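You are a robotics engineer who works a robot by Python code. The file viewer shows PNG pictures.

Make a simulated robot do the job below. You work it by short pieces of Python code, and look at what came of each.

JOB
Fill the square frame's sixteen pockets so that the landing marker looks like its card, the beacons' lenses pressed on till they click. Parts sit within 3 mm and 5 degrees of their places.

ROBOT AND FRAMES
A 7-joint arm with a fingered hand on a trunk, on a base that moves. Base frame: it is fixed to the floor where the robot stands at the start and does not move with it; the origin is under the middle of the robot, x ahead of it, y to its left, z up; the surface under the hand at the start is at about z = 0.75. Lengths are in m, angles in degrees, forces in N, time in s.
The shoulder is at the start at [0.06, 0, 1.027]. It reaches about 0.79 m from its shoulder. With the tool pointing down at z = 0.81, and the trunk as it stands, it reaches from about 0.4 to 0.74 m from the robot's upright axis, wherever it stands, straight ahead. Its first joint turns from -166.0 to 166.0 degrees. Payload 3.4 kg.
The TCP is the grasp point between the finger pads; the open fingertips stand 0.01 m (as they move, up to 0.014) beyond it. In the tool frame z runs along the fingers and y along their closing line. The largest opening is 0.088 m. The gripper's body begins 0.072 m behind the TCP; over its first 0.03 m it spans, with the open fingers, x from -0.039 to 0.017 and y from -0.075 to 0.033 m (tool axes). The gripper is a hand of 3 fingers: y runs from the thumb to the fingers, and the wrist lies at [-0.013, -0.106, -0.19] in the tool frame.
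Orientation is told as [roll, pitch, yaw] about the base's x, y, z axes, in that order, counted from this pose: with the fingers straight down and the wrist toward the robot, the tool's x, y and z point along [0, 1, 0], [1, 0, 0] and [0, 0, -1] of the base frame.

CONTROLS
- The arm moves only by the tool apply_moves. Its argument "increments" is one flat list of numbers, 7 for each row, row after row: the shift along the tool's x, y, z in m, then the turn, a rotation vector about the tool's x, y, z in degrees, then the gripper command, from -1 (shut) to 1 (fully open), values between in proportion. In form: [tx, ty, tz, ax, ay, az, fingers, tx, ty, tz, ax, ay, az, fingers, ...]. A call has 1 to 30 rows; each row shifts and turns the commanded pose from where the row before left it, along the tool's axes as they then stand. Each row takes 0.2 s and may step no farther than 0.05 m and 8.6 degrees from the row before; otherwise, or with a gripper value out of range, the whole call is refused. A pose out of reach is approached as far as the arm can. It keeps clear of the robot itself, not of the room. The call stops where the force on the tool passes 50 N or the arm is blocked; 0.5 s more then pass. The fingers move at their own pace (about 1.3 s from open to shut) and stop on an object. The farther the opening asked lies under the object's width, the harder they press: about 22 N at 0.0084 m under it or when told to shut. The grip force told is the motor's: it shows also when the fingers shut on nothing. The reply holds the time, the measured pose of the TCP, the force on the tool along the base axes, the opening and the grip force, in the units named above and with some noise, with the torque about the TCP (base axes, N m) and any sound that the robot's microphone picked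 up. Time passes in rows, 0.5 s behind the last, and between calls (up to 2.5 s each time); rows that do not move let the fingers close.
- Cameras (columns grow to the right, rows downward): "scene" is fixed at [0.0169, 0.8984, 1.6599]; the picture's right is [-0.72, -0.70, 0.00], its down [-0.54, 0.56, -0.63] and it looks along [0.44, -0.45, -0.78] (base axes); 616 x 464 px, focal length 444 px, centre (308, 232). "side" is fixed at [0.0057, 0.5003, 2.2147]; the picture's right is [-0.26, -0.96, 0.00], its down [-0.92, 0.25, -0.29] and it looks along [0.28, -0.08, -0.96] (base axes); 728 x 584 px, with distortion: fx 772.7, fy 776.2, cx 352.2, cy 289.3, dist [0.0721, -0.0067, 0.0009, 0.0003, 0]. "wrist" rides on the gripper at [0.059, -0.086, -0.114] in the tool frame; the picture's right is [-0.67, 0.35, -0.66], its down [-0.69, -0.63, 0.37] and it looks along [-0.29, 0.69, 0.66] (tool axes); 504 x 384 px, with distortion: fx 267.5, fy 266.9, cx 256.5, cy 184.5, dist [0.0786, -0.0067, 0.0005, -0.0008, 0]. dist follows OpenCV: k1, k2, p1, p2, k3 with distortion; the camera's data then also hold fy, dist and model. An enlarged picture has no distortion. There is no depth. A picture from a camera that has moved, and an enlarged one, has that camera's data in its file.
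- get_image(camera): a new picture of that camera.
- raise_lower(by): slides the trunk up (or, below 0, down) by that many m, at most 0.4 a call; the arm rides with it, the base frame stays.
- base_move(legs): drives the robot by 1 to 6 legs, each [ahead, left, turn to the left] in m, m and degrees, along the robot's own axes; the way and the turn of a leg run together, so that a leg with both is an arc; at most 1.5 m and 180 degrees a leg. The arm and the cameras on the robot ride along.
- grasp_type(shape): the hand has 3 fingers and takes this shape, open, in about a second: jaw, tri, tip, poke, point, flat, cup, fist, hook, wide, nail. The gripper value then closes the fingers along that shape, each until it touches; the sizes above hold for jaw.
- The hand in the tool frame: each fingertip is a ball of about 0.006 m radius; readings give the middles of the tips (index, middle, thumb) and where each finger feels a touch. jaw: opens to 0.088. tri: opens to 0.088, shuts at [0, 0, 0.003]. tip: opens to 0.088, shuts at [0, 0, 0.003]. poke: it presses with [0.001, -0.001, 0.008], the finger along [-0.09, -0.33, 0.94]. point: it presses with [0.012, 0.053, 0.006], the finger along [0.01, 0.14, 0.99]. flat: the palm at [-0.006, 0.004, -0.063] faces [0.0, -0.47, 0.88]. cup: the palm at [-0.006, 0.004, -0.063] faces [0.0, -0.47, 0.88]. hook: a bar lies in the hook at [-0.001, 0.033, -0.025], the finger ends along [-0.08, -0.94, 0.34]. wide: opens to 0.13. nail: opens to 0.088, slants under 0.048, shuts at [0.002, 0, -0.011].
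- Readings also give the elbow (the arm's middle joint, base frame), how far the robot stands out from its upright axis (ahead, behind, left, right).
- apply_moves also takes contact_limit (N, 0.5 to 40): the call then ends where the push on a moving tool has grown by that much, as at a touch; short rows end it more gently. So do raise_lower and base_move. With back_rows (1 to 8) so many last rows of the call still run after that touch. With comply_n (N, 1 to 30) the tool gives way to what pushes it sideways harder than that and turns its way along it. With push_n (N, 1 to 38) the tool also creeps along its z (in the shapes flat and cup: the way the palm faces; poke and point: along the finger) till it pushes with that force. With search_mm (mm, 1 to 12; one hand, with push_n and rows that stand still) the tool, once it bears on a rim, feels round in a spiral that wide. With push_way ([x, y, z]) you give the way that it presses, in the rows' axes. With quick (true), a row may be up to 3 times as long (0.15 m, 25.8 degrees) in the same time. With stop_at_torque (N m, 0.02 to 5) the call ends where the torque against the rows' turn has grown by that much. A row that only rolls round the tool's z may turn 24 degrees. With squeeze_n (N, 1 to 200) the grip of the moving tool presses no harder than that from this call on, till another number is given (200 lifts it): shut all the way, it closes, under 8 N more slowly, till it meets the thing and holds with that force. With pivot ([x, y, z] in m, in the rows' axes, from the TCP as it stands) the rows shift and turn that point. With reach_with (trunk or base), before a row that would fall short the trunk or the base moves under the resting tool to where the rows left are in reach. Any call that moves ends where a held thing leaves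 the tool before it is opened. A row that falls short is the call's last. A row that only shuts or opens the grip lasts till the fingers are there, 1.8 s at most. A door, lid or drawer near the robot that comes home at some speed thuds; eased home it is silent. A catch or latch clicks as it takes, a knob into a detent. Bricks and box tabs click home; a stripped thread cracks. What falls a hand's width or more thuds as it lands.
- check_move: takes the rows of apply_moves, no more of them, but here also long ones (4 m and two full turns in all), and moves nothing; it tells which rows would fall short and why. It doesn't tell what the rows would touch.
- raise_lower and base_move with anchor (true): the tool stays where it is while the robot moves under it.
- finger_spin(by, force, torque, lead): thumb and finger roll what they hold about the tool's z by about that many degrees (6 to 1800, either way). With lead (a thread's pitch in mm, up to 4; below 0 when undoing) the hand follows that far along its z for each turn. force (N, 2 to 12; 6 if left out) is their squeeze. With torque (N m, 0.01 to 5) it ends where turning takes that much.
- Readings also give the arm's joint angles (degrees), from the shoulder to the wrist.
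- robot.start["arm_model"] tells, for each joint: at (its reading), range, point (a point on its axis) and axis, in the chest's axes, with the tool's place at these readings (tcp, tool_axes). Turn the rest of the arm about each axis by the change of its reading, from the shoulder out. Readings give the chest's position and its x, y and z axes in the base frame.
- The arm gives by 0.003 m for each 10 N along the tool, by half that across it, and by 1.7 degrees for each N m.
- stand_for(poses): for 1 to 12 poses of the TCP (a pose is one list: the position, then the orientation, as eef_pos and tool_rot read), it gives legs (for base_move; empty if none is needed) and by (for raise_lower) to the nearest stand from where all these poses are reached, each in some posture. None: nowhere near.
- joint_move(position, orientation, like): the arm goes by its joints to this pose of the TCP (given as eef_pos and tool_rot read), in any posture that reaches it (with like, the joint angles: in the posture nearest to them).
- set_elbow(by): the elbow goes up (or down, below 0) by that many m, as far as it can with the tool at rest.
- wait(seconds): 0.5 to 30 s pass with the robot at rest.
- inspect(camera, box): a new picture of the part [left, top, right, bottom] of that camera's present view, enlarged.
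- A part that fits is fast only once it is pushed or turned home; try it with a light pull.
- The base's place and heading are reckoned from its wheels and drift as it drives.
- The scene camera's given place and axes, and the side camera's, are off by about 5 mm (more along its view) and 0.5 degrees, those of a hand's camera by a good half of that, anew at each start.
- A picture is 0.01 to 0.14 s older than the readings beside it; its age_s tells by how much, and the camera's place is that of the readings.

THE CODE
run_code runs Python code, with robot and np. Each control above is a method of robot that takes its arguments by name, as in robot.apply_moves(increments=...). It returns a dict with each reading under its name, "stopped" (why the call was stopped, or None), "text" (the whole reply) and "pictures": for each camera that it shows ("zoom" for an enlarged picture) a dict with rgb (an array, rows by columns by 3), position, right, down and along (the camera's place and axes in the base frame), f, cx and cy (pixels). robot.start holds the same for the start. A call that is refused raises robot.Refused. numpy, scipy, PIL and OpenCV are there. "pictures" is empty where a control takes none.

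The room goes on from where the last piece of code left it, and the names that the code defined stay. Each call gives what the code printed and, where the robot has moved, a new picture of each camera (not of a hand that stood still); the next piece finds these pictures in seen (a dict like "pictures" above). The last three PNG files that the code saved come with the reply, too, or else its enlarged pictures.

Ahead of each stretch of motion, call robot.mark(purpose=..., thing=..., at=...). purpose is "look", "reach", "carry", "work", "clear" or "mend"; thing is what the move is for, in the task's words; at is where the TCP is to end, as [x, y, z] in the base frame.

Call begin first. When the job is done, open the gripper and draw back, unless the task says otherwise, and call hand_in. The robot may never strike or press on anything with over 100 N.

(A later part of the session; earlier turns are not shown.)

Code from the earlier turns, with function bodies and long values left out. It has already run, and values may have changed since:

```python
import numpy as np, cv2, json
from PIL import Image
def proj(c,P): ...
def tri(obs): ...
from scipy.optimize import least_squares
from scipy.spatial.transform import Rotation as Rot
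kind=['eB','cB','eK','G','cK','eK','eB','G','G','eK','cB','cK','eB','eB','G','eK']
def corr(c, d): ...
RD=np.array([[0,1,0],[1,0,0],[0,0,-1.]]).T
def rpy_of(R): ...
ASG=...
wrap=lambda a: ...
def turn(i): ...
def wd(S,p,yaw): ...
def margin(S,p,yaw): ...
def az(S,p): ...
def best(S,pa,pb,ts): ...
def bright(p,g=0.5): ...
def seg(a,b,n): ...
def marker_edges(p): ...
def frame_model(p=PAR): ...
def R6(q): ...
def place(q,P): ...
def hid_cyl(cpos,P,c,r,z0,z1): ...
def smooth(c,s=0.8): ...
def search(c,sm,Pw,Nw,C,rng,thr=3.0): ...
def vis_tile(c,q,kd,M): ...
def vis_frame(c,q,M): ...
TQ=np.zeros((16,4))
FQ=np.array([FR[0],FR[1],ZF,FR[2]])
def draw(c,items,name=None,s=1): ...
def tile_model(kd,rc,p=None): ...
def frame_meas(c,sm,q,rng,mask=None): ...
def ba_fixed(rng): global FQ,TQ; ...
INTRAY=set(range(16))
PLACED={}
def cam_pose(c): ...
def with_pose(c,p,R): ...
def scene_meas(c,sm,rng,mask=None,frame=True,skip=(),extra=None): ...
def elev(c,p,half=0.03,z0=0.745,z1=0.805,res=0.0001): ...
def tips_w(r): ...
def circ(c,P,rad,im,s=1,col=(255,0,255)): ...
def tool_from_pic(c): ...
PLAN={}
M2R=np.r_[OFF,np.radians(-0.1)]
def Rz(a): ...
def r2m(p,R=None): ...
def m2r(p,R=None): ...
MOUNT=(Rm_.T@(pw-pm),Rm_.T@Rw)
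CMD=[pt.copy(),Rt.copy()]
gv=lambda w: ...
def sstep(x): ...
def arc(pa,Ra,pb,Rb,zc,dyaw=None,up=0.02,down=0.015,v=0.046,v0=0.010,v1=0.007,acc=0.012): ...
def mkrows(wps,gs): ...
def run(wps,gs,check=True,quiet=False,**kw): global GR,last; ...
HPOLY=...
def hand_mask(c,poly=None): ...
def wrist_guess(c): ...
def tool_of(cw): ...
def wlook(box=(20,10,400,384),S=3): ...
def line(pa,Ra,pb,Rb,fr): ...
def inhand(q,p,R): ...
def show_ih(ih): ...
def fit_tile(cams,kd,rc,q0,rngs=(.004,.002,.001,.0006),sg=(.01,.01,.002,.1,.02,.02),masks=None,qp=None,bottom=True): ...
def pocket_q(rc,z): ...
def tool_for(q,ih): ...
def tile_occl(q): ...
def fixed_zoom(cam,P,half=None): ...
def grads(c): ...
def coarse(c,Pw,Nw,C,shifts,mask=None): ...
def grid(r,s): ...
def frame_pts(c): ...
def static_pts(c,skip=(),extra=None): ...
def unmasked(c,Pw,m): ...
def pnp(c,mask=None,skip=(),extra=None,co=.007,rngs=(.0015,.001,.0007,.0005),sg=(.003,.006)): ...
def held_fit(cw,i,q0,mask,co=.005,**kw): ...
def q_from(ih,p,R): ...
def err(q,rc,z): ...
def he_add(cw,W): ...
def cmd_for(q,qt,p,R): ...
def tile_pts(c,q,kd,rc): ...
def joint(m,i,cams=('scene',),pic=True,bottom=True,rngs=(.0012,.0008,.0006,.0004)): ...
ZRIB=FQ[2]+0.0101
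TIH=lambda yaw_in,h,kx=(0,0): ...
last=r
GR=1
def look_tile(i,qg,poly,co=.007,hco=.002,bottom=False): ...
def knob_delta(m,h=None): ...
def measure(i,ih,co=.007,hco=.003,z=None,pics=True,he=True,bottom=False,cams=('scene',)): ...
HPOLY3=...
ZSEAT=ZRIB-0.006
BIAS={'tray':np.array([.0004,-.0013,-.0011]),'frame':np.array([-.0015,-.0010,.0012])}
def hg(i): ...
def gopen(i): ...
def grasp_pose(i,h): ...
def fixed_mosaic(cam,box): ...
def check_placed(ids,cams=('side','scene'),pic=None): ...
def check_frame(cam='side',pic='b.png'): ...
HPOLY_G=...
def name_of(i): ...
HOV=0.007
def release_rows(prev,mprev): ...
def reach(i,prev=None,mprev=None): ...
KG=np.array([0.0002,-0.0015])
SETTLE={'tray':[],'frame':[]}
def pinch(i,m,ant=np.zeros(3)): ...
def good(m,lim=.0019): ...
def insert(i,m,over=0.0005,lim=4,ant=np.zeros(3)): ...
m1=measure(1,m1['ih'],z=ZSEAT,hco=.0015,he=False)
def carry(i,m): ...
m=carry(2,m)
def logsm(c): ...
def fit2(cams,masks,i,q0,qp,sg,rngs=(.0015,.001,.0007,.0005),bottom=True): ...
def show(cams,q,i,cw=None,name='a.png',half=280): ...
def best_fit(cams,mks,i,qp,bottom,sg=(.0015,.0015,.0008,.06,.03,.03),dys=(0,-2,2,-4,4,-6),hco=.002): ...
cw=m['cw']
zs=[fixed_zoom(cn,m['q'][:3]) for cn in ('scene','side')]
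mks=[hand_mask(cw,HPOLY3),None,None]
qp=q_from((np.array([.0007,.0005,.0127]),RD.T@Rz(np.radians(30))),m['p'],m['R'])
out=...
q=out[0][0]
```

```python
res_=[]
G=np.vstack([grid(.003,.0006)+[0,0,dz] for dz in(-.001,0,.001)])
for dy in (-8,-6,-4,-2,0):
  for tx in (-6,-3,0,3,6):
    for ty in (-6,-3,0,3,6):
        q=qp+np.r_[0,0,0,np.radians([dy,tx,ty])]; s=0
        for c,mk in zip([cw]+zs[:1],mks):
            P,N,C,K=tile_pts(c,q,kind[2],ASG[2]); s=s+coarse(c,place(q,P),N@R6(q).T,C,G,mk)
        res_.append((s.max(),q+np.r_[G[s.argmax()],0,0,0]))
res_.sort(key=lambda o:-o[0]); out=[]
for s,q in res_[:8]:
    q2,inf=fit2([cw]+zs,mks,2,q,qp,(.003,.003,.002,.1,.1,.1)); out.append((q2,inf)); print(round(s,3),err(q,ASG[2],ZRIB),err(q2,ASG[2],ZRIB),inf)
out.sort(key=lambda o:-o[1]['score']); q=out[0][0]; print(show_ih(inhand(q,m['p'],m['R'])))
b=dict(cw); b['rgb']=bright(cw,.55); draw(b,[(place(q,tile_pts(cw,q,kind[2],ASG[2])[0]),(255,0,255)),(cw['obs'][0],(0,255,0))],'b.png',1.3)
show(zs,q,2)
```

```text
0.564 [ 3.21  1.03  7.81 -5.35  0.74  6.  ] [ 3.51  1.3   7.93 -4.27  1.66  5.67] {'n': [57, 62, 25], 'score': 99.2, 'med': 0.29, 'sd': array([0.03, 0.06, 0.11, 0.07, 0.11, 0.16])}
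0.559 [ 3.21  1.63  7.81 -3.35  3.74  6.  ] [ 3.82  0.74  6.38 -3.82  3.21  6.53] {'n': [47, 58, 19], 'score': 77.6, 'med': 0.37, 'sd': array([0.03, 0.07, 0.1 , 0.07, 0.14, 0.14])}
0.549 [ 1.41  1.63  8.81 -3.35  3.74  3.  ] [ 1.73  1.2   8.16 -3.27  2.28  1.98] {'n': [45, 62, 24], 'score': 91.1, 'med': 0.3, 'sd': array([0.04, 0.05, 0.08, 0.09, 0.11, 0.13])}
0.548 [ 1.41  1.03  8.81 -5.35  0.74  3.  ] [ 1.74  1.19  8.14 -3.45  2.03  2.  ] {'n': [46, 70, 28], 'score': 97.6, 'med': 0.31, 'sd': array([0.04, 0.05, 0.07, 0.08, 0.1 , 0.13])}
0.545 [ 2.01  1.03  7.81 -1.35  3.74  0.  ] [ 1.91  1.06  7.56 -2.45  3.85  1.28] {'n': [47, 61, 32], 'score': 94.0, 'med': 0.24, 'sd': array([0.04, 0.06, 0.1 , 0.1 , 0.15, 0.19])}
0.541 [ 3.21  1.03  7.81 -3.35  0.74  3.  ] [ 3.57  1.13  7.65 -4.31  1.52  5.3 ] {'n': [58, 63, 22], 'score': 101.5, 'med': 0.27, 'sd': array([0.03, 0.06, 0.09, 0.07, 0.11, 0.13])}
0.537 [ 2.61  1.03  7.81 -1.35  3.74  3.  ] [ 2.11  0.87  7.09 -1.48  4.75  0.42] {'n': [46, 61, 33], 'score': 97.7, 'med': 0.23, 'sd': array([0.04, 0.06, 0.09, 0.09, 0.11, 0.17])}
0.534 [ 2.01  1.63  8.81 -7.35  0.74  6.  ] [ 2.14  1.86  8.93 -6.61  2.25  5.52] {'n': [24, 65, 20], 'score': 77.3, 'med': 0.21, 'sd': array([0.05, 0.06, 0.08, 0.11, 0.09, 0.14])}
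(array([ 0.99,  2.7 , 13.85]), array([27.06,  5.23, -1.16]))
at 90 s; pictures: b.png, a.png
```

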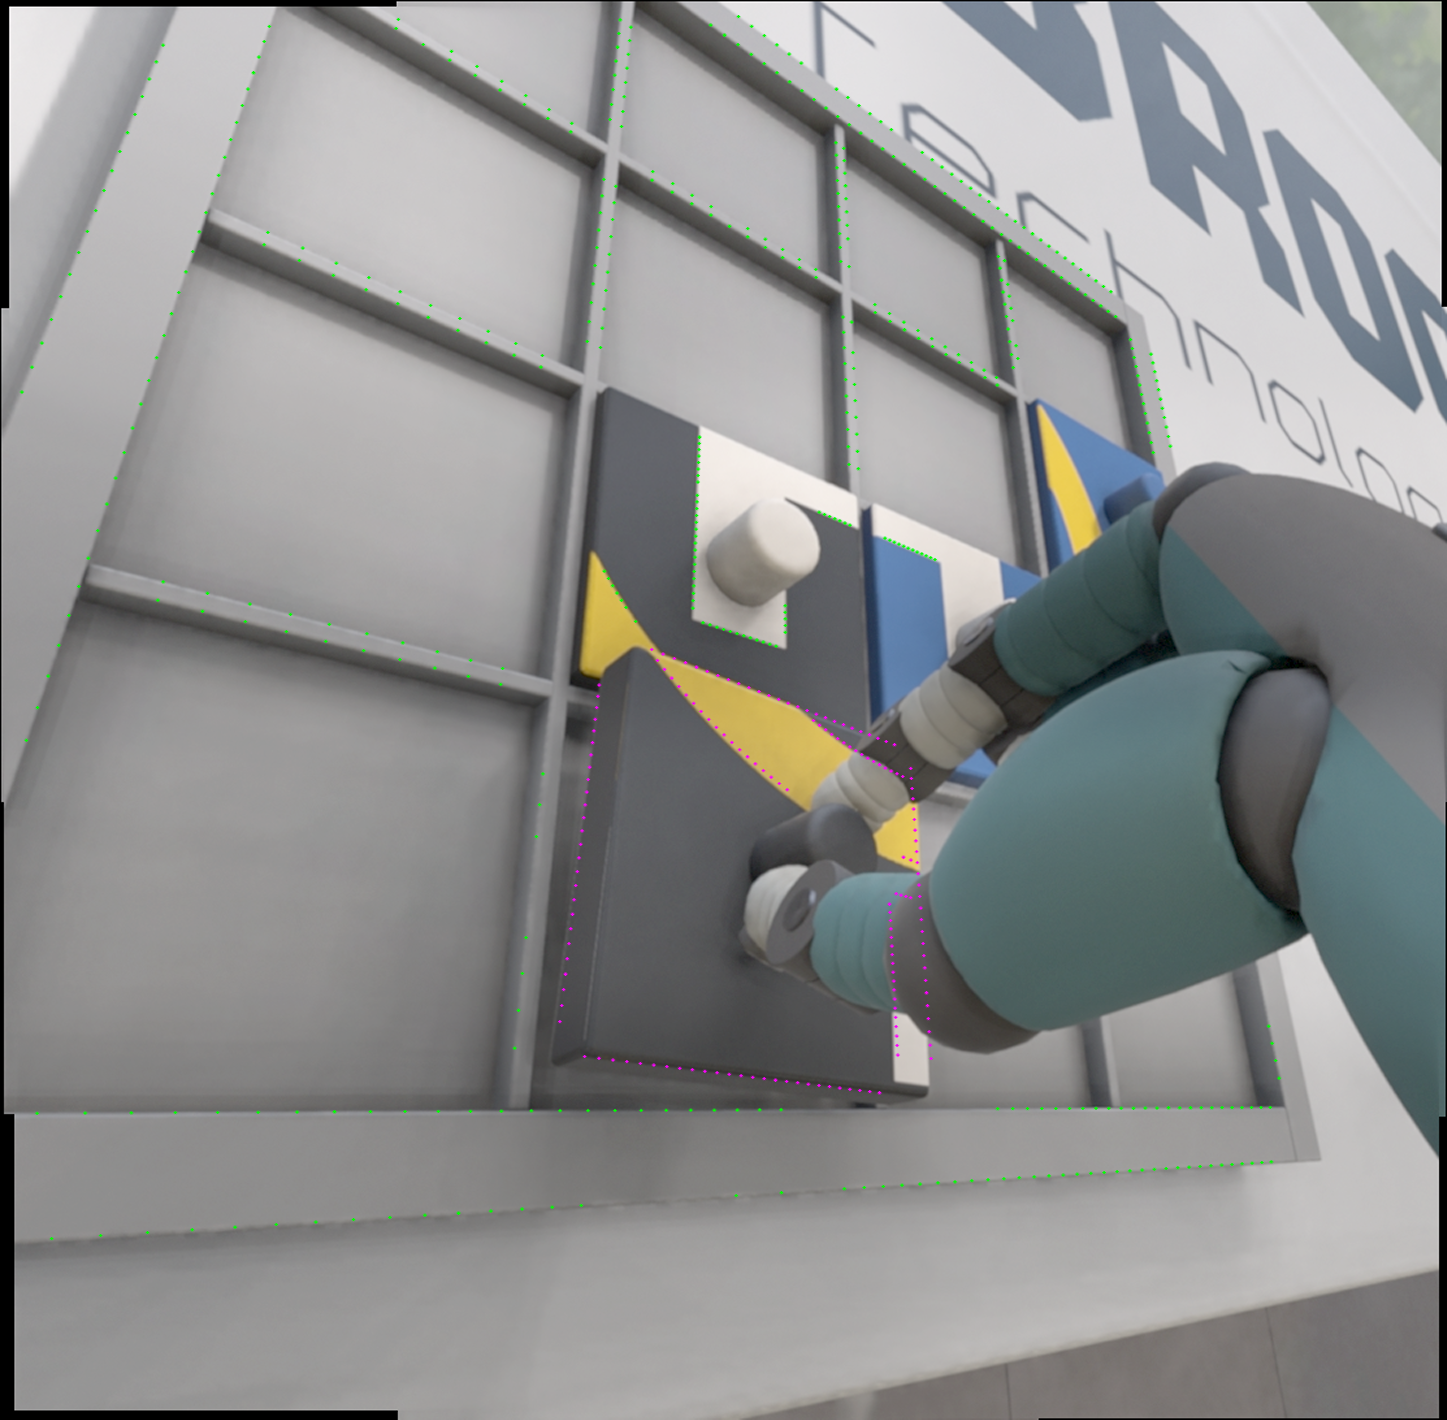

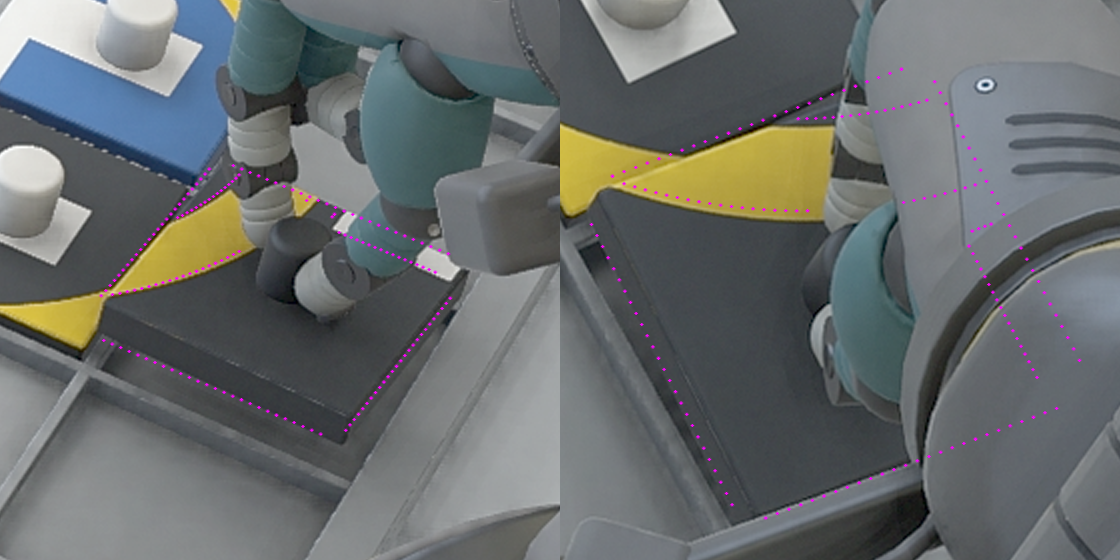

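```python
def uncrop(c,q,xy,s=2,half=280): return (np.array(xy)+.5-half+(proj(c,[q[:3]])[0]*s).astype(int))/s
pts={'FL':((638,648),(103,302),(47,188)),'NL':((589,1043),(346,416),(192,511)),'NR':((928,1090),(463,272),None),'NLb':((553,1063),(343,443),None),'tip':((657,656),(108,294),(62,185)),'kink':((803,712),(166,222),(212,126)),'tick':((894,1081),(446,280),None)}
pq=pocket_q(ASG[2],ZRIB)
for k,(a,b,c) in pts.items():
    ob=[(cw,(np.array(a)+.5)/1.3),(zs[0],uncrop(zs[0],q,b))]+([(zs[1],uncrop(zs[1],q,c))] if c else [])
    P,e=tri(ob); print(k,np.round((P-pq[:3])@R6(pq)*1000,1),np.round(np.array(e)*1000,2))
print(TQ[2], ASG[2])
M=tile_model('eK',(3,1)); print(np.round(M[0][M[3]==0]*1000,1)[::4])
```

```text
FL [33.9 26.7  6.2] [0.37 0.15 0.45]
NL [-24.2  32.5  10.2] [0.35 0.21 0.31]
NR [-26.9 -45.3 -12.5] [0.23 0.23]
NLb [-25.9  33.4   2.9] [0.06 0.06]
tip [33.6 23.8  6.2] [0.26 0.42 0.53]
kink [31.4 -3.4  6.6] [0.97 0.69 0.65]
tick [-27.6 -18.2   9.5] [0.41 0.41]
[0.6026 0.5724 0.7631 1.8425] (3, 1)
[[ 27.8  -6.1   0. ]
 [ 26.  -11.5   0. ]
 [ 24.6 -17.1   0. ]
 [ 23.7 -22.7   0. ]
 [ 27.8  25.1   0. ]
 [ 23.5  19.6   0. ]
 [ 19.7  13.7   0. ]
 [ 16.3   7.6   0. ]
 [ 13.5   1.2   0. ]
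 [ 11.1  -5.3   0. ]
 [  9.3 -12.1   0. ]
 [  8.  -18.9   0. ]
 [  7.2 -25.9   0. ]
 [ -4.9 -21.9   0. ]
 [-10.6 -21.9   0. ]
 [-16.4 -21.9   0. ]
 [-22.1 -21.9   0. ]
 [  0.1 -27.    0. ]]
at 90 s; pictures: none, as the robot has not moved
```

```python
out=[]
for e in ([1.5,.8,8,-5.7,-.7,3.8],[1.5,1.3,8,-5.7,0,3.8],[1.5,1.3,8.3,-5,1,3.5],[1.5,1.8,8.5,-5.7,0,3]):
    q=pq+np.r_[np.array(e[:3])/1000,np.radians(e[3:])]
    q2,inf=fit2([cw]+zs,mks,2,q,qp,(.003,.003,.002,.1,.1,.1),rngs=(.001,.0007,.0005)); out.append((q2,inf)); print(err(q2,ASG[2],ZRIB),inf)
out.sort(key=lambda o:-o[1]['score']); q=out[0][0]; print(show_ih(inhand(q,m['p'],m['R'])))
for c,mk in zip([cw]+zs,mks):
    q2,inf=fit2([c],[mk],2,q,q,(.003,.003,.0003,.1,.03,.03),rngs=(.001,.0007,.0005)); print('alone',err(q2,ASG[2],ZRIB),inf)
show([cw]+zs,q,2)
```

```text
[ 1.69  1.22  8.34 -4.55  1.79  3.99] {'n': [43, 63, 28], 'score': 99.5, 'med': 0.21, 'sd': array([0.04, 0.05, 0.08, 0.08, 0.11, 0.15])}
[ 1.7   1.19  8.16 -4.64  1.71  3.6 ] {'n': [39, 54, 24], 'score': 80.0, 'med': 0.25, 'sd': array([0.04, 0.05, 0.09, 0.1 , 0.14, 0.19])}
[ 1.76  1.18  8.08 -4.12  2.32  3.33] {'n': [40, 65, 32], 'score': 105.4, 'med': 0.17, 'sd': array([0.03, 0.04, 0.07, 0.09, 0.1 , 0.15])}
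[ 1.69  1.25  8.03 -4.4   0.77  1.94] {'n': [41, 55, 26], 'score': 87.5, 'med': 0.18, 'sd': array([0.03, 0.06, 0.07, 0.09, 0.13, 0.13])}
(array([ 0.39,  0.99, 13.43]), array([27.2 ,  3.67,  0.29]))
alone [ 1.77  1.1   7.95 -4.07  2.11  2.94] {'n': [39], 'score': 36.8, 'med': 0.06, 'sd': array([0.05, 0.06, 0.09, 0.14, 0.2 , 0.28])}
alone [ 1.99  1.04  8.16 -4.1   2.46  2.66] {'n': [70], 'score': 60.3, 'med': 0.13, 'sd': array([0.08, 0.18, 0.18, 0.16, 0.11, 0.22])}
alone [ 1.75  1.31  8.09 -3.99  2.19  2.19] {'n': [32], 'score': 25.7, 'med': 0.17, 'sd': array([0.08, 0.1 , 0.18, 0.19, 0.48, 0.53])}
at 90 s; pictures: a.png
```

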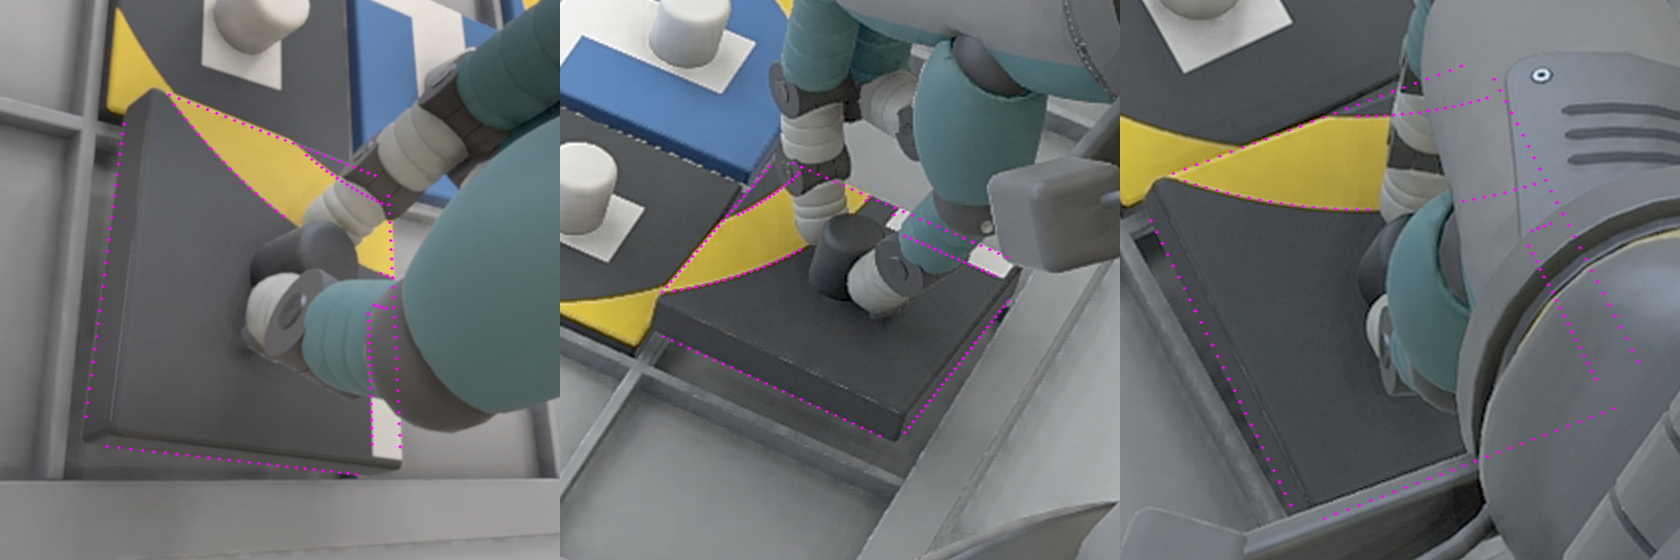

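```python
def measure(i,ih,co=.007,hco=.002,z=None,pics=True,he=True,bottom=False,cams=('scene','side'),mode='free'):
    W=wlook(); g=wrist_guess(W); p,R=tool_of(g)
    cw,inf=pnp(g,mask=hand_mask(W,HPOLY if kind[i]!='G' else HPOLY_G),skip=(i,),extra=tile_occl(q_from(ih,p,R)),co=co); p,R=tool_of(cw)
    qp=q_from(ih,p,R); zs=[fixed_zoom(cn,qp[:3]) for cn in cams]; mks=[hand_mask(W,HPOLY3 if kind[i]!='G' else HPOLY3G)]+[None]*len(zs); cs_=[cw]+zs
    sg=(.0012,.0012,.0008,.06,.04,.04) if mode=='free' else (.0005,.0005,.0003,.015,.02,.02)
    st_=[]; G=np.vstack([grid(hco,.0005)+[0,0,dz] for dz in(-.0005,.0005)])
    for dy in ((-6,-4.5,-3,-1.5,0,1.5,3) if mode=='free' else (-1,0,1)):
        for tx in ((-2.5,0,2.5) if mode=='free' else (0,)):
            for ty in ((-2.5,0,2.5) if mode=='free' else (0,)):
                q=qp+np.r_[0,0,0,np.radians([dy,tx,ty])]; s=0
                for c,mk in zip(cs_[:2],mks):
                    P,N,C,K=tile_pts(c,q,kind[i],ASG[i]); k=(K!=6)|bottom; s=s+coarse(c,place(q,P[k]),N[k]@R6(q).T,C[k],G,mk)*(1 if c is cw else .7)
                st_.append((s.max(),q+np.r_[G[s.argmax()],0,0,0]))
    st_.sort(key=lambda o:-o[0]); starts=[q for s,q in st_[:6]]+[qp]
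    out=[fit2(cs_,mks,i,q,qp,sg,rngs=(.0012,.0008,.0006,.0005),bottom=bottom) for q in starts]; out.sort(key=lambda o:-o[1]['score'])
    out+= [fit2(cs_,mks,i,(out[0][0]+o[0])/2,qp,sg,rngs=(.001,.0007,.0005,.0005),bottom=bottom) for o in out[:3]]; out.sort(key=lambda o:-o[1]['score'])
    q,inf2=out[0]; ih2=inhand(q,p,R); pr,Rr=m2r(p,R)
    print('  cam',inf,'vision-cmd',np.round((pr-CMD[0])*1000,2),np.round(np.degrees(Rot.from_matrix(Rr@CMD[1].T).as_rotvec()),2))
    print('  tile',inf2,'in hand',*show_ih(ih2))
    if z is not None:
        print('  off pocket',err(q,ASG[i],z))
        for o in out[1:5]:
            if np.abs(err(o[0],ASG[i],z)-err(q,ASG[i],z)).max()>.6: print('     other',err(o[0],ASG[i],z),o[1]['score'])
    if he: he_add(cw,W)
    if pics: show(cs_,q,i,half=240)
    return dict(q=q,p=p,R=R,ih=ih2,cw=cw,inf=inf,inf2=inf2)
HPOLY3G=np.array([(203,270),(215,250),(235,240),(240,200),(250,184),(272,158),(300,140),(340,126),(400,143),(520,195),(520,400),(430,400),(398,312),(365,268),(330,280),(278,298),(240,300),(210,290)],float)
def insert(i,m,over=0.0008,lim=4,ant=np.zeros(3)):
    z0=m['q'][2]; zs_=[z for z in (ZRIB+.0055,ZRIB+.003,ZRIB+.0005) if z<z0-.0005] or [z0]
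    pb,Rb=cmd_for(m['q'],pocket_q(ASG[i],ZSEAT-over),m['p'],m['R']); pb=pb-ant; b0=m2r(m['p'])-CMD[0]; j0=np.array(last['joint angles'])
    zs_=zs_+[ZRIB-.003,ZSEAT-over]
    w=[(pb+[0,0,z-(ZSEAT-over)],Rb) for z in zs_]
    r=run(w,-1,contact_limit=lim)
    if r['stopped']: CMD[:]=[pb.copy(),Rb]
    m2=measure(i,m['ih'],z=ZSEAT,hco=.001,mode='seat')
    if r['stopped']: CMD[0][2]=max(pb[2],m2r(m2['p'])[2]-b0[2]-.0007)
    SETTLE['frame'].append(m2r(m2['p'])-CMD[0]-b0); print('  settled by',np.round(SETTLE['frame'][-1]*1000,2),'joints',np.array(last['joint angles'])-j0)
    return m2
m['q']=q; m['ih']=inhand(q,m['p'],m['R'])
m=insert(2,m,ant=np.array([0.0001,.0004,0]))
```

```text
stopped: stopped in row 5: the force on the tool changed by as much as was asked; the commanded pose now lies on the row's line, as far along as the tool got | t 91.3 | eef_pos [0.3119, 0.0669, 0.7892] | tool_rot [-0.5, -3.7, -16.5] | wrist_force [-0.4, 0.2, -0.2] | width 0.01 | gripper_force 5.9 | fingertips [[0.0003, 0.011, 0.0029], [-0.0067, -0.0014, -0.0486], [0.001, -0.0101, 0.0015]] | joint angles [136.2, 39.2, 50.2, 131.4, 57.7, 10.3, -127.1]
   extra: {'touch': [[0.0003, 0.0083, 0.0031], None, [0.0005, -0.0061, 0.0034]], "joints allow a turn about the tool's z of": [0.0, -180.0], 'stopped in row 5': "the force on the tool changed by as much as was asked; the commanded pose now lies on the row's line, as far along as the tool got"}
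   rows 5 pic-cmd mm [1.52 0.5  9.28] deg [0.03 0.11 0.09] chest z 1.0271
  cam {'vis': 541, 'inl': 513, 'med': 0.15, 'shift': array([-2.5, -1.9, -1.4])} vision-cmd [-0.97 -1.38  7.84] [ 0.15 -0.04 -0.06]
  tile {'n': [31, 35, 42], 'score': 82.0, 'med': 0.14, 'sd': array([0.03, 0.06, 0.08, 0.09, 0.15, 0.19])} in hand [ 0.67  0.62 13.25] [27.36  0.74  0.55]
  off pocket [-0.66  0.49  2.21  0.13 -0.74 -2.93]
  settled by [-0.28  0.55  0.7 ] joints [  7.9   8.1   4.5  -0.1   1.2  -1.4 -12.8]
at 91 s; pictures: scene, wrist, side, a.png
```

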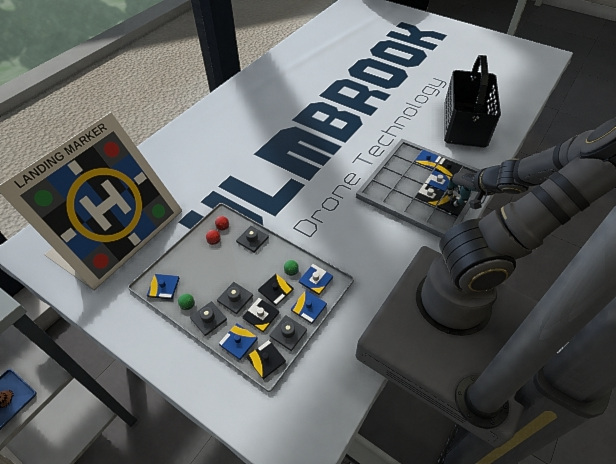

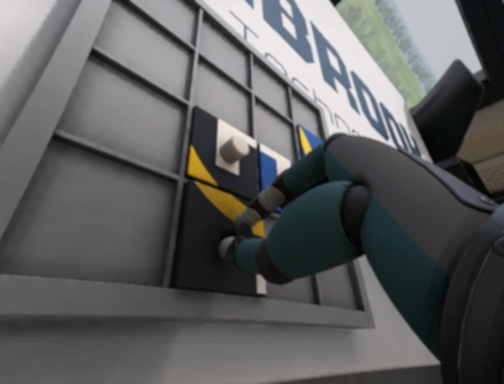

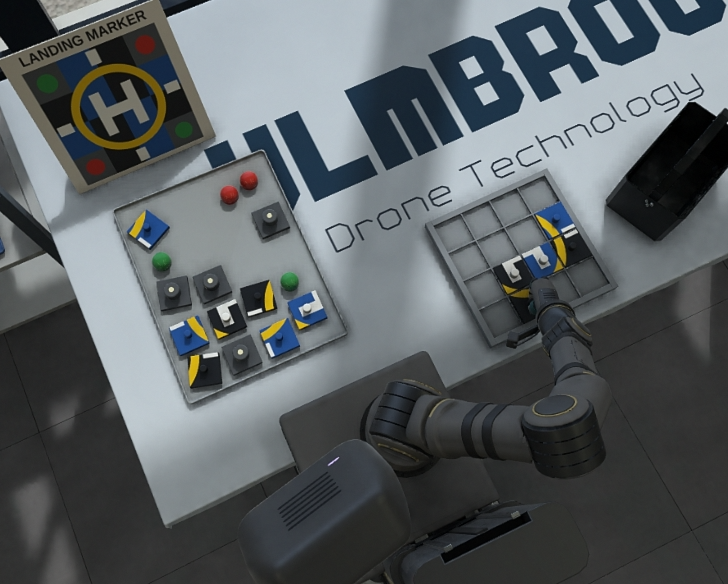

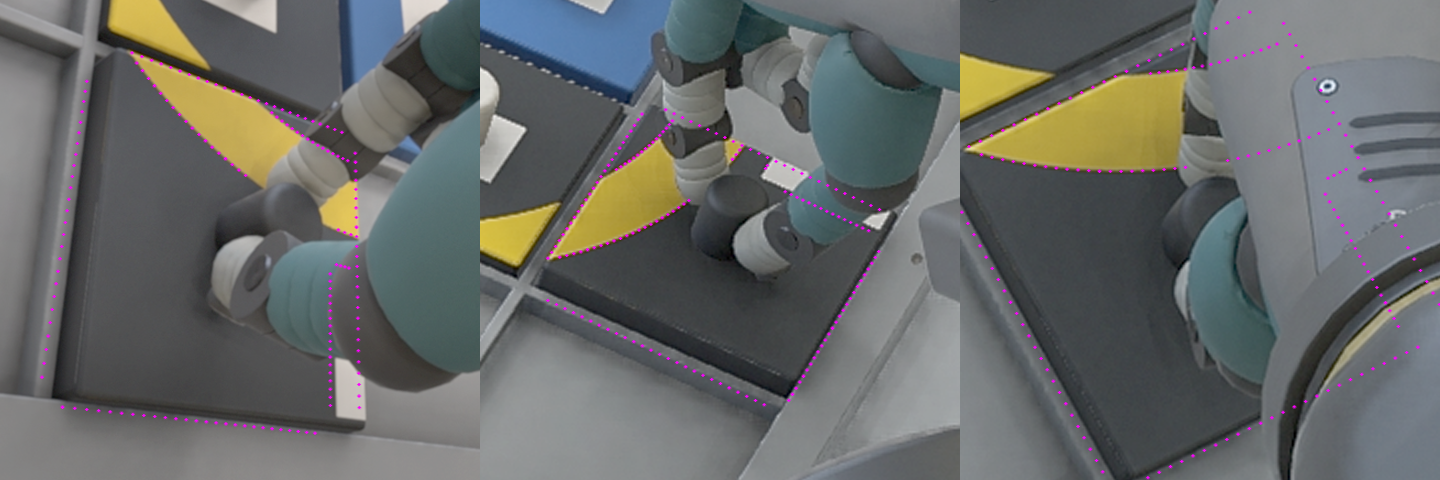

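```python
def check_placed(ids,cams=('side','scene'),pic=None):
    for i in ids:
        q0=pocket_q(ASG[i],ZSEAT+.0001); zs=[fixed_zoom(cn,q0[:3]) for cn in cams]
        q,inf=fit_tile(zs,kind[i],ASG[i],q0,rngs=(.0015,.001,.0006),sg=(.003,.003,.0007,.05,.01,.01),bottom=False,masks=None)
        print('  placed',i,ASG[i],err(q,ASG[i],ZSEAT),inf['n'],inf['inl'])
        if np.abs(q[2]-ZSEAT)<.0008:
            q,inf=fit_tile(zs,kind[i],ASG[i],np.r_[q[:2],ZSEAT+.00015,q[3],0,0],rngs=(.0008,.0006),sg=(.003,.003,1e-6,.05,1e-5,1e-5),bottom=False,masks=None)
        PLACED[i]=q
m=reach(0,2,m); check_placed([1])
```

```text
stopped: None | t 99.0 | eef_pos [0.6602, 0.7522, 0.7817] | tool_rot [0.0, 0.2, 20.3] | wrist_force [0.0, -0.5, 0.2] | width 0.0313 | gripper_force 0.1 | fingertips [[-0.0007, 0.0222, 0.0031], [-0.007, -0.0027, -0.0388], [-0.0002, -0.0228, 0.0033]] | joint angles [-41.0, 70.6, -30.2, 52.4, 26.4, 27.0, 8.4]
   extra: {"joints allow a turn about the tool's z of": [30.0, -50.0]}
   rows 28 pic-cmd mm [1.05 0.5  8.46] deg [-0.18  0.11  0.11] chest z 1.0255
Traceback (most recent call last):
  File "code42", line 16, in reach
    m=look_tile(i,np.r_[TQ[i],0,0],HPOLY if kind[i]!='G' else HPOLY_G); BIAS['tray']=m2r(m['p'])-CMD[0]
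  File "code33", line 5, in look_tile
    cw,inf=pnp(g,mask=mk,skip=(i,),extra=tile_occl(np.r_[qg,0,0][:6]),co=co); p,R=tool_of(cw); pr,Rr=m2r(p,R)
           ~~~^^^^^^^^^^^^^^^^^^^^^^^^^^^^^^^^^^^^^^^^^^^^^^^^^^^^^^^^^^^^^^
  File "code25", line 50, in pnp
    G=np.vstack([grid(co,.0007)+[0,0,dz] for dz in(-.002,-.001,0,.001,.002)]); s=coarse(c,P,N,C,G,mask); c0['position']=c['position']-G[s.argmax()]
                                                                                 ~~~~~~^^^^^^^^^^^^^^^^
  File "code25", line 15, in coarse
    d=cv2.remap(gx,U[...,0],U[...,1],cv2.INTER_LINEAR)*n[None,:,0,None]+cv2.remap(gy,U[...,0],U[...,1],cv2.INTER_LINEAR)*n[None,:,1,None]
      ~~~~~~~~~^^^^^^^^^^^^^^^^^^^^^^^^^^^^^^^^^^^^^^^
cv2.error: OpenCV(4.12.0) /io/opencv/modules/imgproc/src/imgwarp.cpp:1703: error: (-215:Assertion failed) !_map1.empty() in function 'remap'
at 99 s; pictures: scene, wrist, side, 704_zoom.png, 705_zoom.png, 706_zoom.png
```

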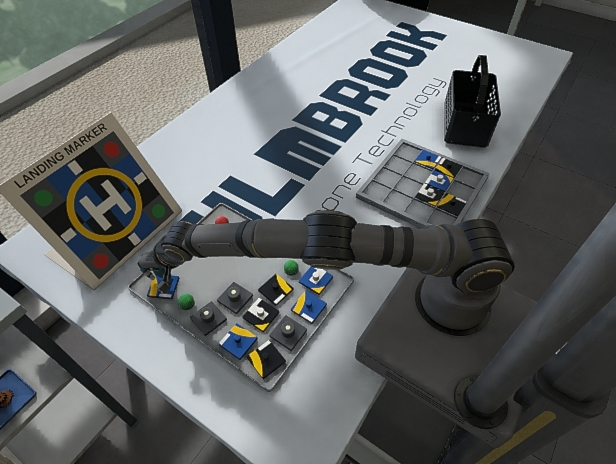

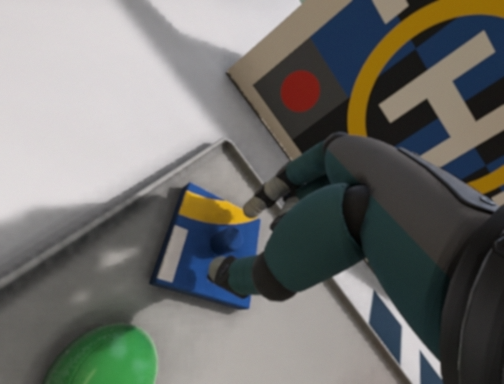

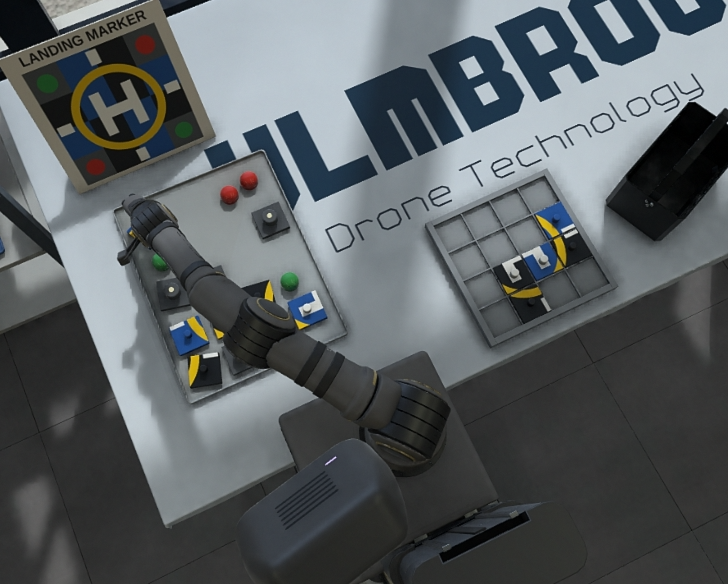

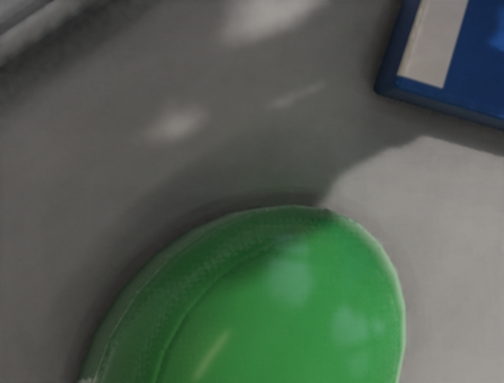

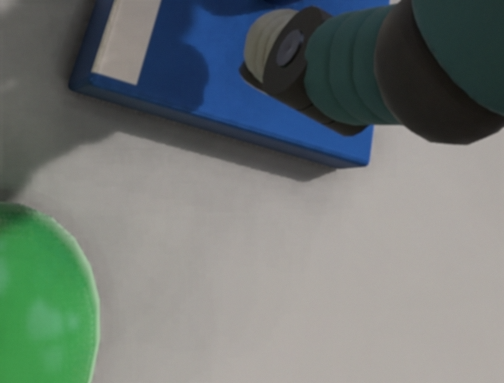

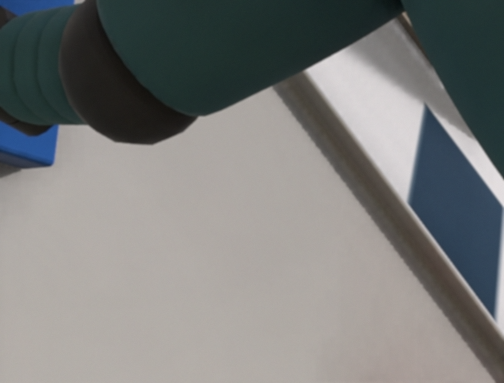

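```python
def pnp_tile(g,i,q,mk,co=.006):
    """camera from the rest of the tray and from the (still untouched) tile itself"""
    P,N,C,K=tile_pts(g,q,kind[i],ASG[i]); Pw,Nw=place(q,P),N@R6(q).T; k=K!=6
    try: a,b,d=static_pts(g,(i,),tile_occl(q))
    except ValueError: a,b,d=np.zeros((0,3)),np.zeros((0,3)),np.zeros((0,3))
    P,N,C=np.vstack([Pw[k],a]),np.vstack([Nw[k],b]),np.vstack([C[k],d])
    G=np.vstack([grid(co,.0006)+[0,0,dz] for dz in np.arange(-.003,.0031,.001)]); s=coarse(g,P,N,C,G,mk); c0=dict(g); c0['position']=g['position']-G[s.argmax()]
    d=np.zeros(6); sgv=np.r_[[.002]*3,[.002]*3]; sm=smooth(g)
    for rng in (.0015,.001,.0007,.0005):
        cc_=corr(c0,d); u,n,sc,ok=search(cc_,sm,P,N,C,rng,thr=2.0); ok&=unmasked(cc_,P,mk)
        s=least_squares(lambda d: np.r_[((proj(corr(c0,d),P[ok])-u[ok])*n[ok]).sum(1),d/sgv*.5],d,x_scale=.001,loss='cauchy',f_scale=max(.4,rng*np.median(sc[ok])*.25)); d=s.x
    e=np.abs(s.fun[:-6]); o=corr(c0,d); o['obs']=(P[ok],u[ok],n[ok])
    return o,dict(n=len(e),inl=int((e<.8).sum()),med=round(float(np.median(e)),2),shift=np.round((o['position']-g['position'])*1000,1))
PICB=np.array([-.0012,-.0025,-.0011])
def wrist_guess(c):
    p,R=tool_from_pic(c); p=(p+np.array(last['eef_pos']))/2+PICB; p,R=r2m(p,R); return with_pose(c,p+R@MOUNT[0],R@MOUNT[1])
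def refresh_tile(i):
    q0=np.r_[TQ[i],0,0]; zs=[fixed_zoom(cn,q0[:3]) for cn in ('side','scene')]
    q,inf=fit_tile(zs,kind[i],ASG[i],q0,rngs=(.002,.001,.0006),sg=(.003,.003,1e-6,.05,1e-5,1e-5),bottom=False)
    d=q[:4]-TQ[i]; print('  next tile',i,'moved',np.round(d[:2]*1000,2),round(np.degrees(d[3]),2),inf['n'],inf['inl'])
    if inf['inl']>60: TQ[i]=q[:4]
def look_tile(i,qg,poly):
    global LASTB
    W=wlook(); g=wrist_guess(W); mk=hand_mask(W,poly)
    cw,inf=pnp_tile(g,i,qg,mk); p,R=tool_of(cw); pr,Rr=m2r(p,R)
    q,inf2=fit_tile([cw],kind[i],ASG[i],qg,rngs=(.001,.0006),masks=[mk],sg=(.003,.003,.00005,.05,.001,.001),bottom=False); ih=inhand(q,p,R); LASTB=pr-CMD[0]
    print('  cam',inf,'vision-cmd',np.round(LASTB*1000,2),np.round(np.degrees(Rot.from_matrix(Rr@CMD[1].T).as_rotvec()),2))
    print('  tile',inf2['n'],inf2['inl'],'moved',np.round((q[:3]-qg[:3])*1000,2),round(np.degrees(q[3]-qg[3]),2),'in hand',*show_ih(ih)); he_add(cw,W)
    show([cw],q,i,half=240)
    return dict(q=q,p=p,R=R,ih=ih,cw=cw,inf=inf,inf2=inf2)
m=look_tile(0,np.r_[TQ[0],0,0],HPOLY); check_placed([2,1]); check_frame();
```

```text
cam {'n': 65, 'inl': 65, 'med': 0.08, 'shift': array([ 0.9,  0.1, -0.2])} vision-cmd [ 1.25 -2.18  6.33] [-0.15  0.07  0.02]
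  tile [66] 66 moved [0.   0.01 0.  ] 0.05 in hand [ 1.29 -2.38 18.94] [18.3  -0.11  0.12]
  placed 2 (3, 1) [-0.58 -0.04  0.12 -0.06 -0.25  0.16] [112, 96] 203
  placed 1 (2, 2) [ 0.32  0.73  0.27 -0.19 -0.37  0.3 ] [129, 125] 253
  frame moved mm/deg [-0.01 -0.01] -0.0 668
at 99 s; pictures: a.png, b.png
```

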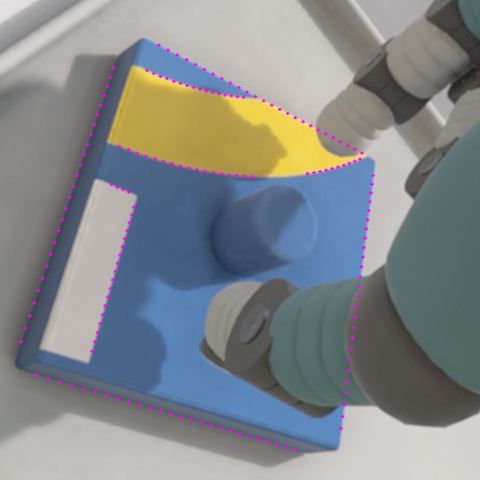

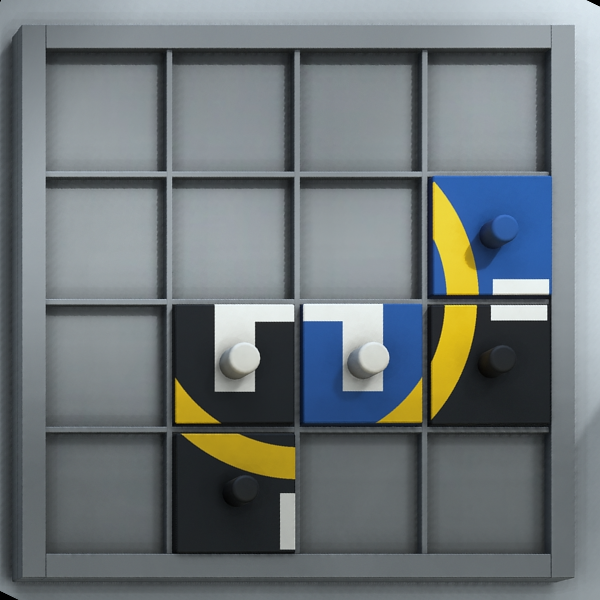

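```python
def pinch(i,m,ant=np.zeros(3)):
    ih=m['ih']; h=hg(i); k=ih[0]+ih[1][:,2]*(h-0.003)
    d=CMD[1]@(k-[KG[0],KG[1],0.003]); pb=CMD[0]+d-ant
    w=[(CMD[0]+(d-ant)*[1,1,.65],CMD[1]),(pb,CMD[1]),(pb,CMD[1])]
    r=run(w,[GR,GR,-1],squeeze_n=6)
    p,R=m['p']+Rz(M2R[3])@d,m['R']; W=wlook(box=(168,128,336,384)); cw=with_pose(W,p+R@MOUNT[0],R@MOUNT[1]); mk=hand_mask(W,HPOLY3 if kind[i]!='G' else HPOLY3G)
    out=best_fit([cw],[mk],i,m['q'].copy(),True,sg=(.0015,.0015,.0006,.05,.012,.012),dys=(0,2,-2,4),hco=.0025); q,inf=out[0]; ih2=inhand(q,p,R)
    print('  pinched',inf,'in hand',*show_ih(ih2))
    return dict(q=q,p=p,R=R,ih=ih2,cw=cw)
def carry(i,m):
    global LASTB
    ih=m['ih']; iha=(ih[0],Rz(np.radians(+3.0 if kind[i]!='G' else 1.0))@ih[1])
    pb,Rb=m2r(*tool_for(pocket_q(ASG[i],ZRIB+HOV),iha)); pb=pb-LASTB-[-.002,-.0008,.0004]
    for v1,ac in ((.003,.010),(.007,.012),(.010,.016)):
        w=arc(*CMD,pb,Rb,0.835-LASTB[2],dyaw=PLAN[i][1],up=0.03,down=0.025,v0=0.006,v1=v1,acc=ac)
        if len(w)<=30: break
    robot.mark(purpose='carry',thing=name_of(i),at=(pb+LASTB-[0,0,HOV+.006]).tolist())
    r=run(w,-1); INTRAY.discard(i)
    m=measure(i,iha,z=ZRIB,hco=.002,bottom=True); LASTB=m2r(m['p'])-CMD[0]
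    return m
def reach(i,prev,mprev):
    global LASTB
    LASTB=m2r(mprev['p'])-CMD[0]; refresh_tile(i)
    pg,Rg=grasp_pose(i,hg(i)+0.003); pg=pg-LASTB-[.0018,.0003,0]
    w0,g0,s,go=release_rows(prev,mprev)
    for v1,ac in ((.005,.011),(.007,.013),(.010,.017)):
        w=arc(*s,pg,Rg,0.83-LASTB[2],dyaw=rpy_of(Rg)[2]-rpy_of(CMD[1])[2],up=0.022,down=0.022,v0=0.008,v1=v1,acc=ac)
        if len(w)+len(w0)<=30: break
    gs=[go]*2+[gopen(i)]*(len(w)-2)
    robot.mark(purpose='reach',thing=name_of(i),at=(pg+LASTB-[0,0,.003]).tolist())
    r=run(w0+w,g0+gs)
    m=look_tile(i,np.r_[TQ[i],0,0],HPOLY if kind[i]!='G' else HPOLY_G)
    check_placed([prev]); check_frame()
    return m
m=pinch(0,m,ant=np.array([0,-.0002,0]))
assert good(m)
m=carry(0,m)
```

```text
stopped: None | t 101.5 | eef_pos [0.658, 0.7536, 0.7765] | tool_rot [0.0, 0.2, 20.2] | wrist_force [0.4, 0.7, 0.0] | width 0.0115 | gripper_force 6.4 | fingertips [[0.0012, 0.0099, 0.0023], [-0.0071, -0.003, -0.0446], [-0.0004, -0.0125, 0.0018]] | joint angles [-41.0, 71.4, -30.1, 52.2, 26.4, 26.5, 8.7]
   extra: {'touch': [[0.0013, 0.0064, 0.0034], None, [0.0005, -0.0078, 0.0013]], "joints allow a turn about the tool's z of": [30.0, -50.0]}
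   rows 3 pic-cmd mm [-0.11  0.44  6.11] deg [-0.11  0.2   0.12] chest z 1.0255
  pinched {'n': [106], 'score': 82.7, 'med': 0.13, 'sd': array([0.04, 0.02, 0.06, 0.05, 0.08, 0.09])} in hand [ 0.96 -0.66 11.9 ] [20.09  0.17  0.2 ]
stopped: None | t 108.3 | eef_pos [0.3267, 0.0033, 0.7978] | tool_rot [0.1, 0.1, -6.4] | wrist_force [-0.6, 0.3, -1.0] | width 0.0101 | gripper_force 5.7 | fingertips [[0.0012, 0.0099, 0.0023], [-0.0069, -0.0021, -0.0488], [0.0011, -0.012, 0.0022]] | joint angles [90.6, 35.0, 4.5, 109.7, 59.1, 38.0, -119.8]
   extra: {'touch': [[0.0014, 0.0074, 0.003], None, [0.0012, -0.0075, 0.002]], "joints allow a turn about the tool's z of": [30.0, -150.0]}
   rows 28 pic-cmd mm [0.47 0.89 6.09] deg [0.26 0.21 0.17] chest z 1.0261
  cam {'vis': 541, 'inl': 510, 'med': 0.15, 'shift': array([-1.6,  0.7,  0.3])} vision-cmd [-1.74 -1.71  5.82] [0.4  0.16 0.01]
  tile {'n': [119, 118, 103], 'score': 266.7, 'med': 0.17, 'sd': array([0.02, 0.02, 0.06, 0.04, 0.12, 0.08])} in hand [ 1.2  -0.04 12.65] [17.61  1.31  1.46]
  off pocket [-0.37  1.53  5.35  0.54  1.78  1.16]
     other [-0.5   1.65  6.13  0.33  0.38  1.58] 262.3
at 108 s; pictures: scene, wrist, side, a.png
```

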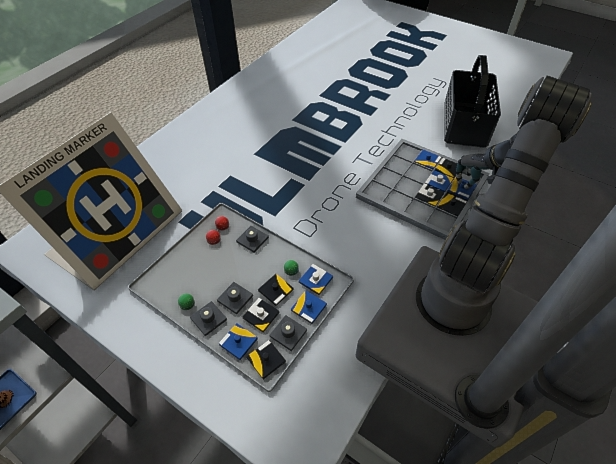

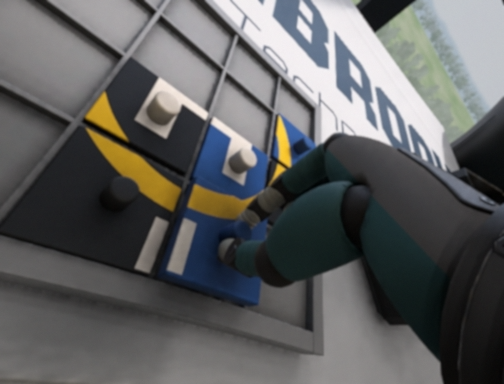

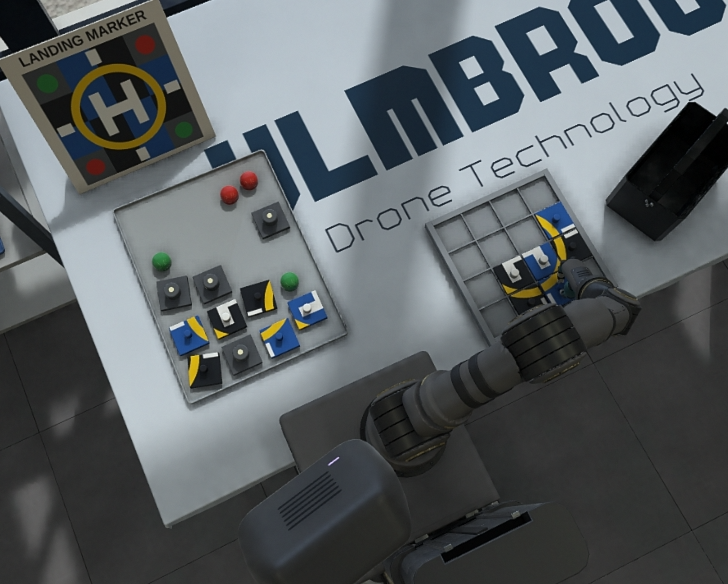

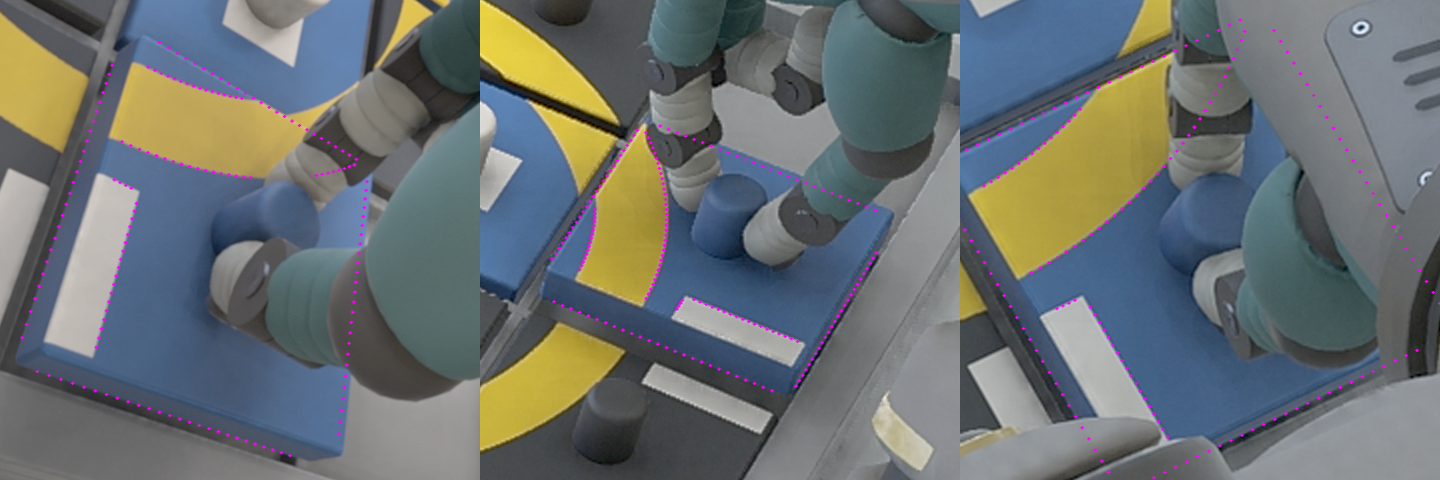

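```python
m['q'][4]-=np.radians(.6); m['q'][2]+=.0003; m['ih']=inhand(m['q'],m['p'],m['R'])
m=insert(0,m,ant=np.array([.0003,.0003,0]))
```

```text
stopped: None | t 109.6 | eef_pos [0.3254, 0.002, 0.7851] | tool_rot [-1.2, -1.5, -7.0] | wrist_force [0.8, 0.7, 0.4] | width 0.0101 | gripper_force 5.8 | fingertips [[0.0012, 0.0099, 0.0023], [-0.0069, -0.0021, -0.0488], [0.0011, -0.012, 0.0022]] | joint angles [93.1, 36.9, 6.5, 110.3, 63.5, 36.1, -125.9]
   extra: {'touch': [[0.0015, 0.0075, 0.0031], None, [0.0004, -0.0069, 0.0024]], "joints allow a turn about the tool's z of": [30.0, -150.0]}
   rows 4 pic-cmd mm [1.04 0.53 7.17] deg [ 0.04 -0.03  0.16] chest z 1.0261
  cam {'vis': 519, 'inl': 490, 'med': 0.15, 'shift': array([-1.1,  0.3,  0.7])} vision-cmd [-1.36 -2.13  6.73] [ 0.2  -0.14  0.02]
  tile {'n': [58, 83, 75], 'score': 163.8, 'med': 0.2, 'sd': array([0.02, 0.03, 0.04, 0.04, 0.05, 0.09])} in hand [ 1.44 -0.16 11.92] [17.64  1.44  1.34]
  off pocket [ 0.04 -0.5   0.54  0.04  0.29 -0.16]
  settled by [ 0.38 -0.42  0.91] joints [ 2.5  1.9  2.   0.6  4.4 -1.9 -6.1]
at 110 s; pictures: scene, wrist, side, a.png
```

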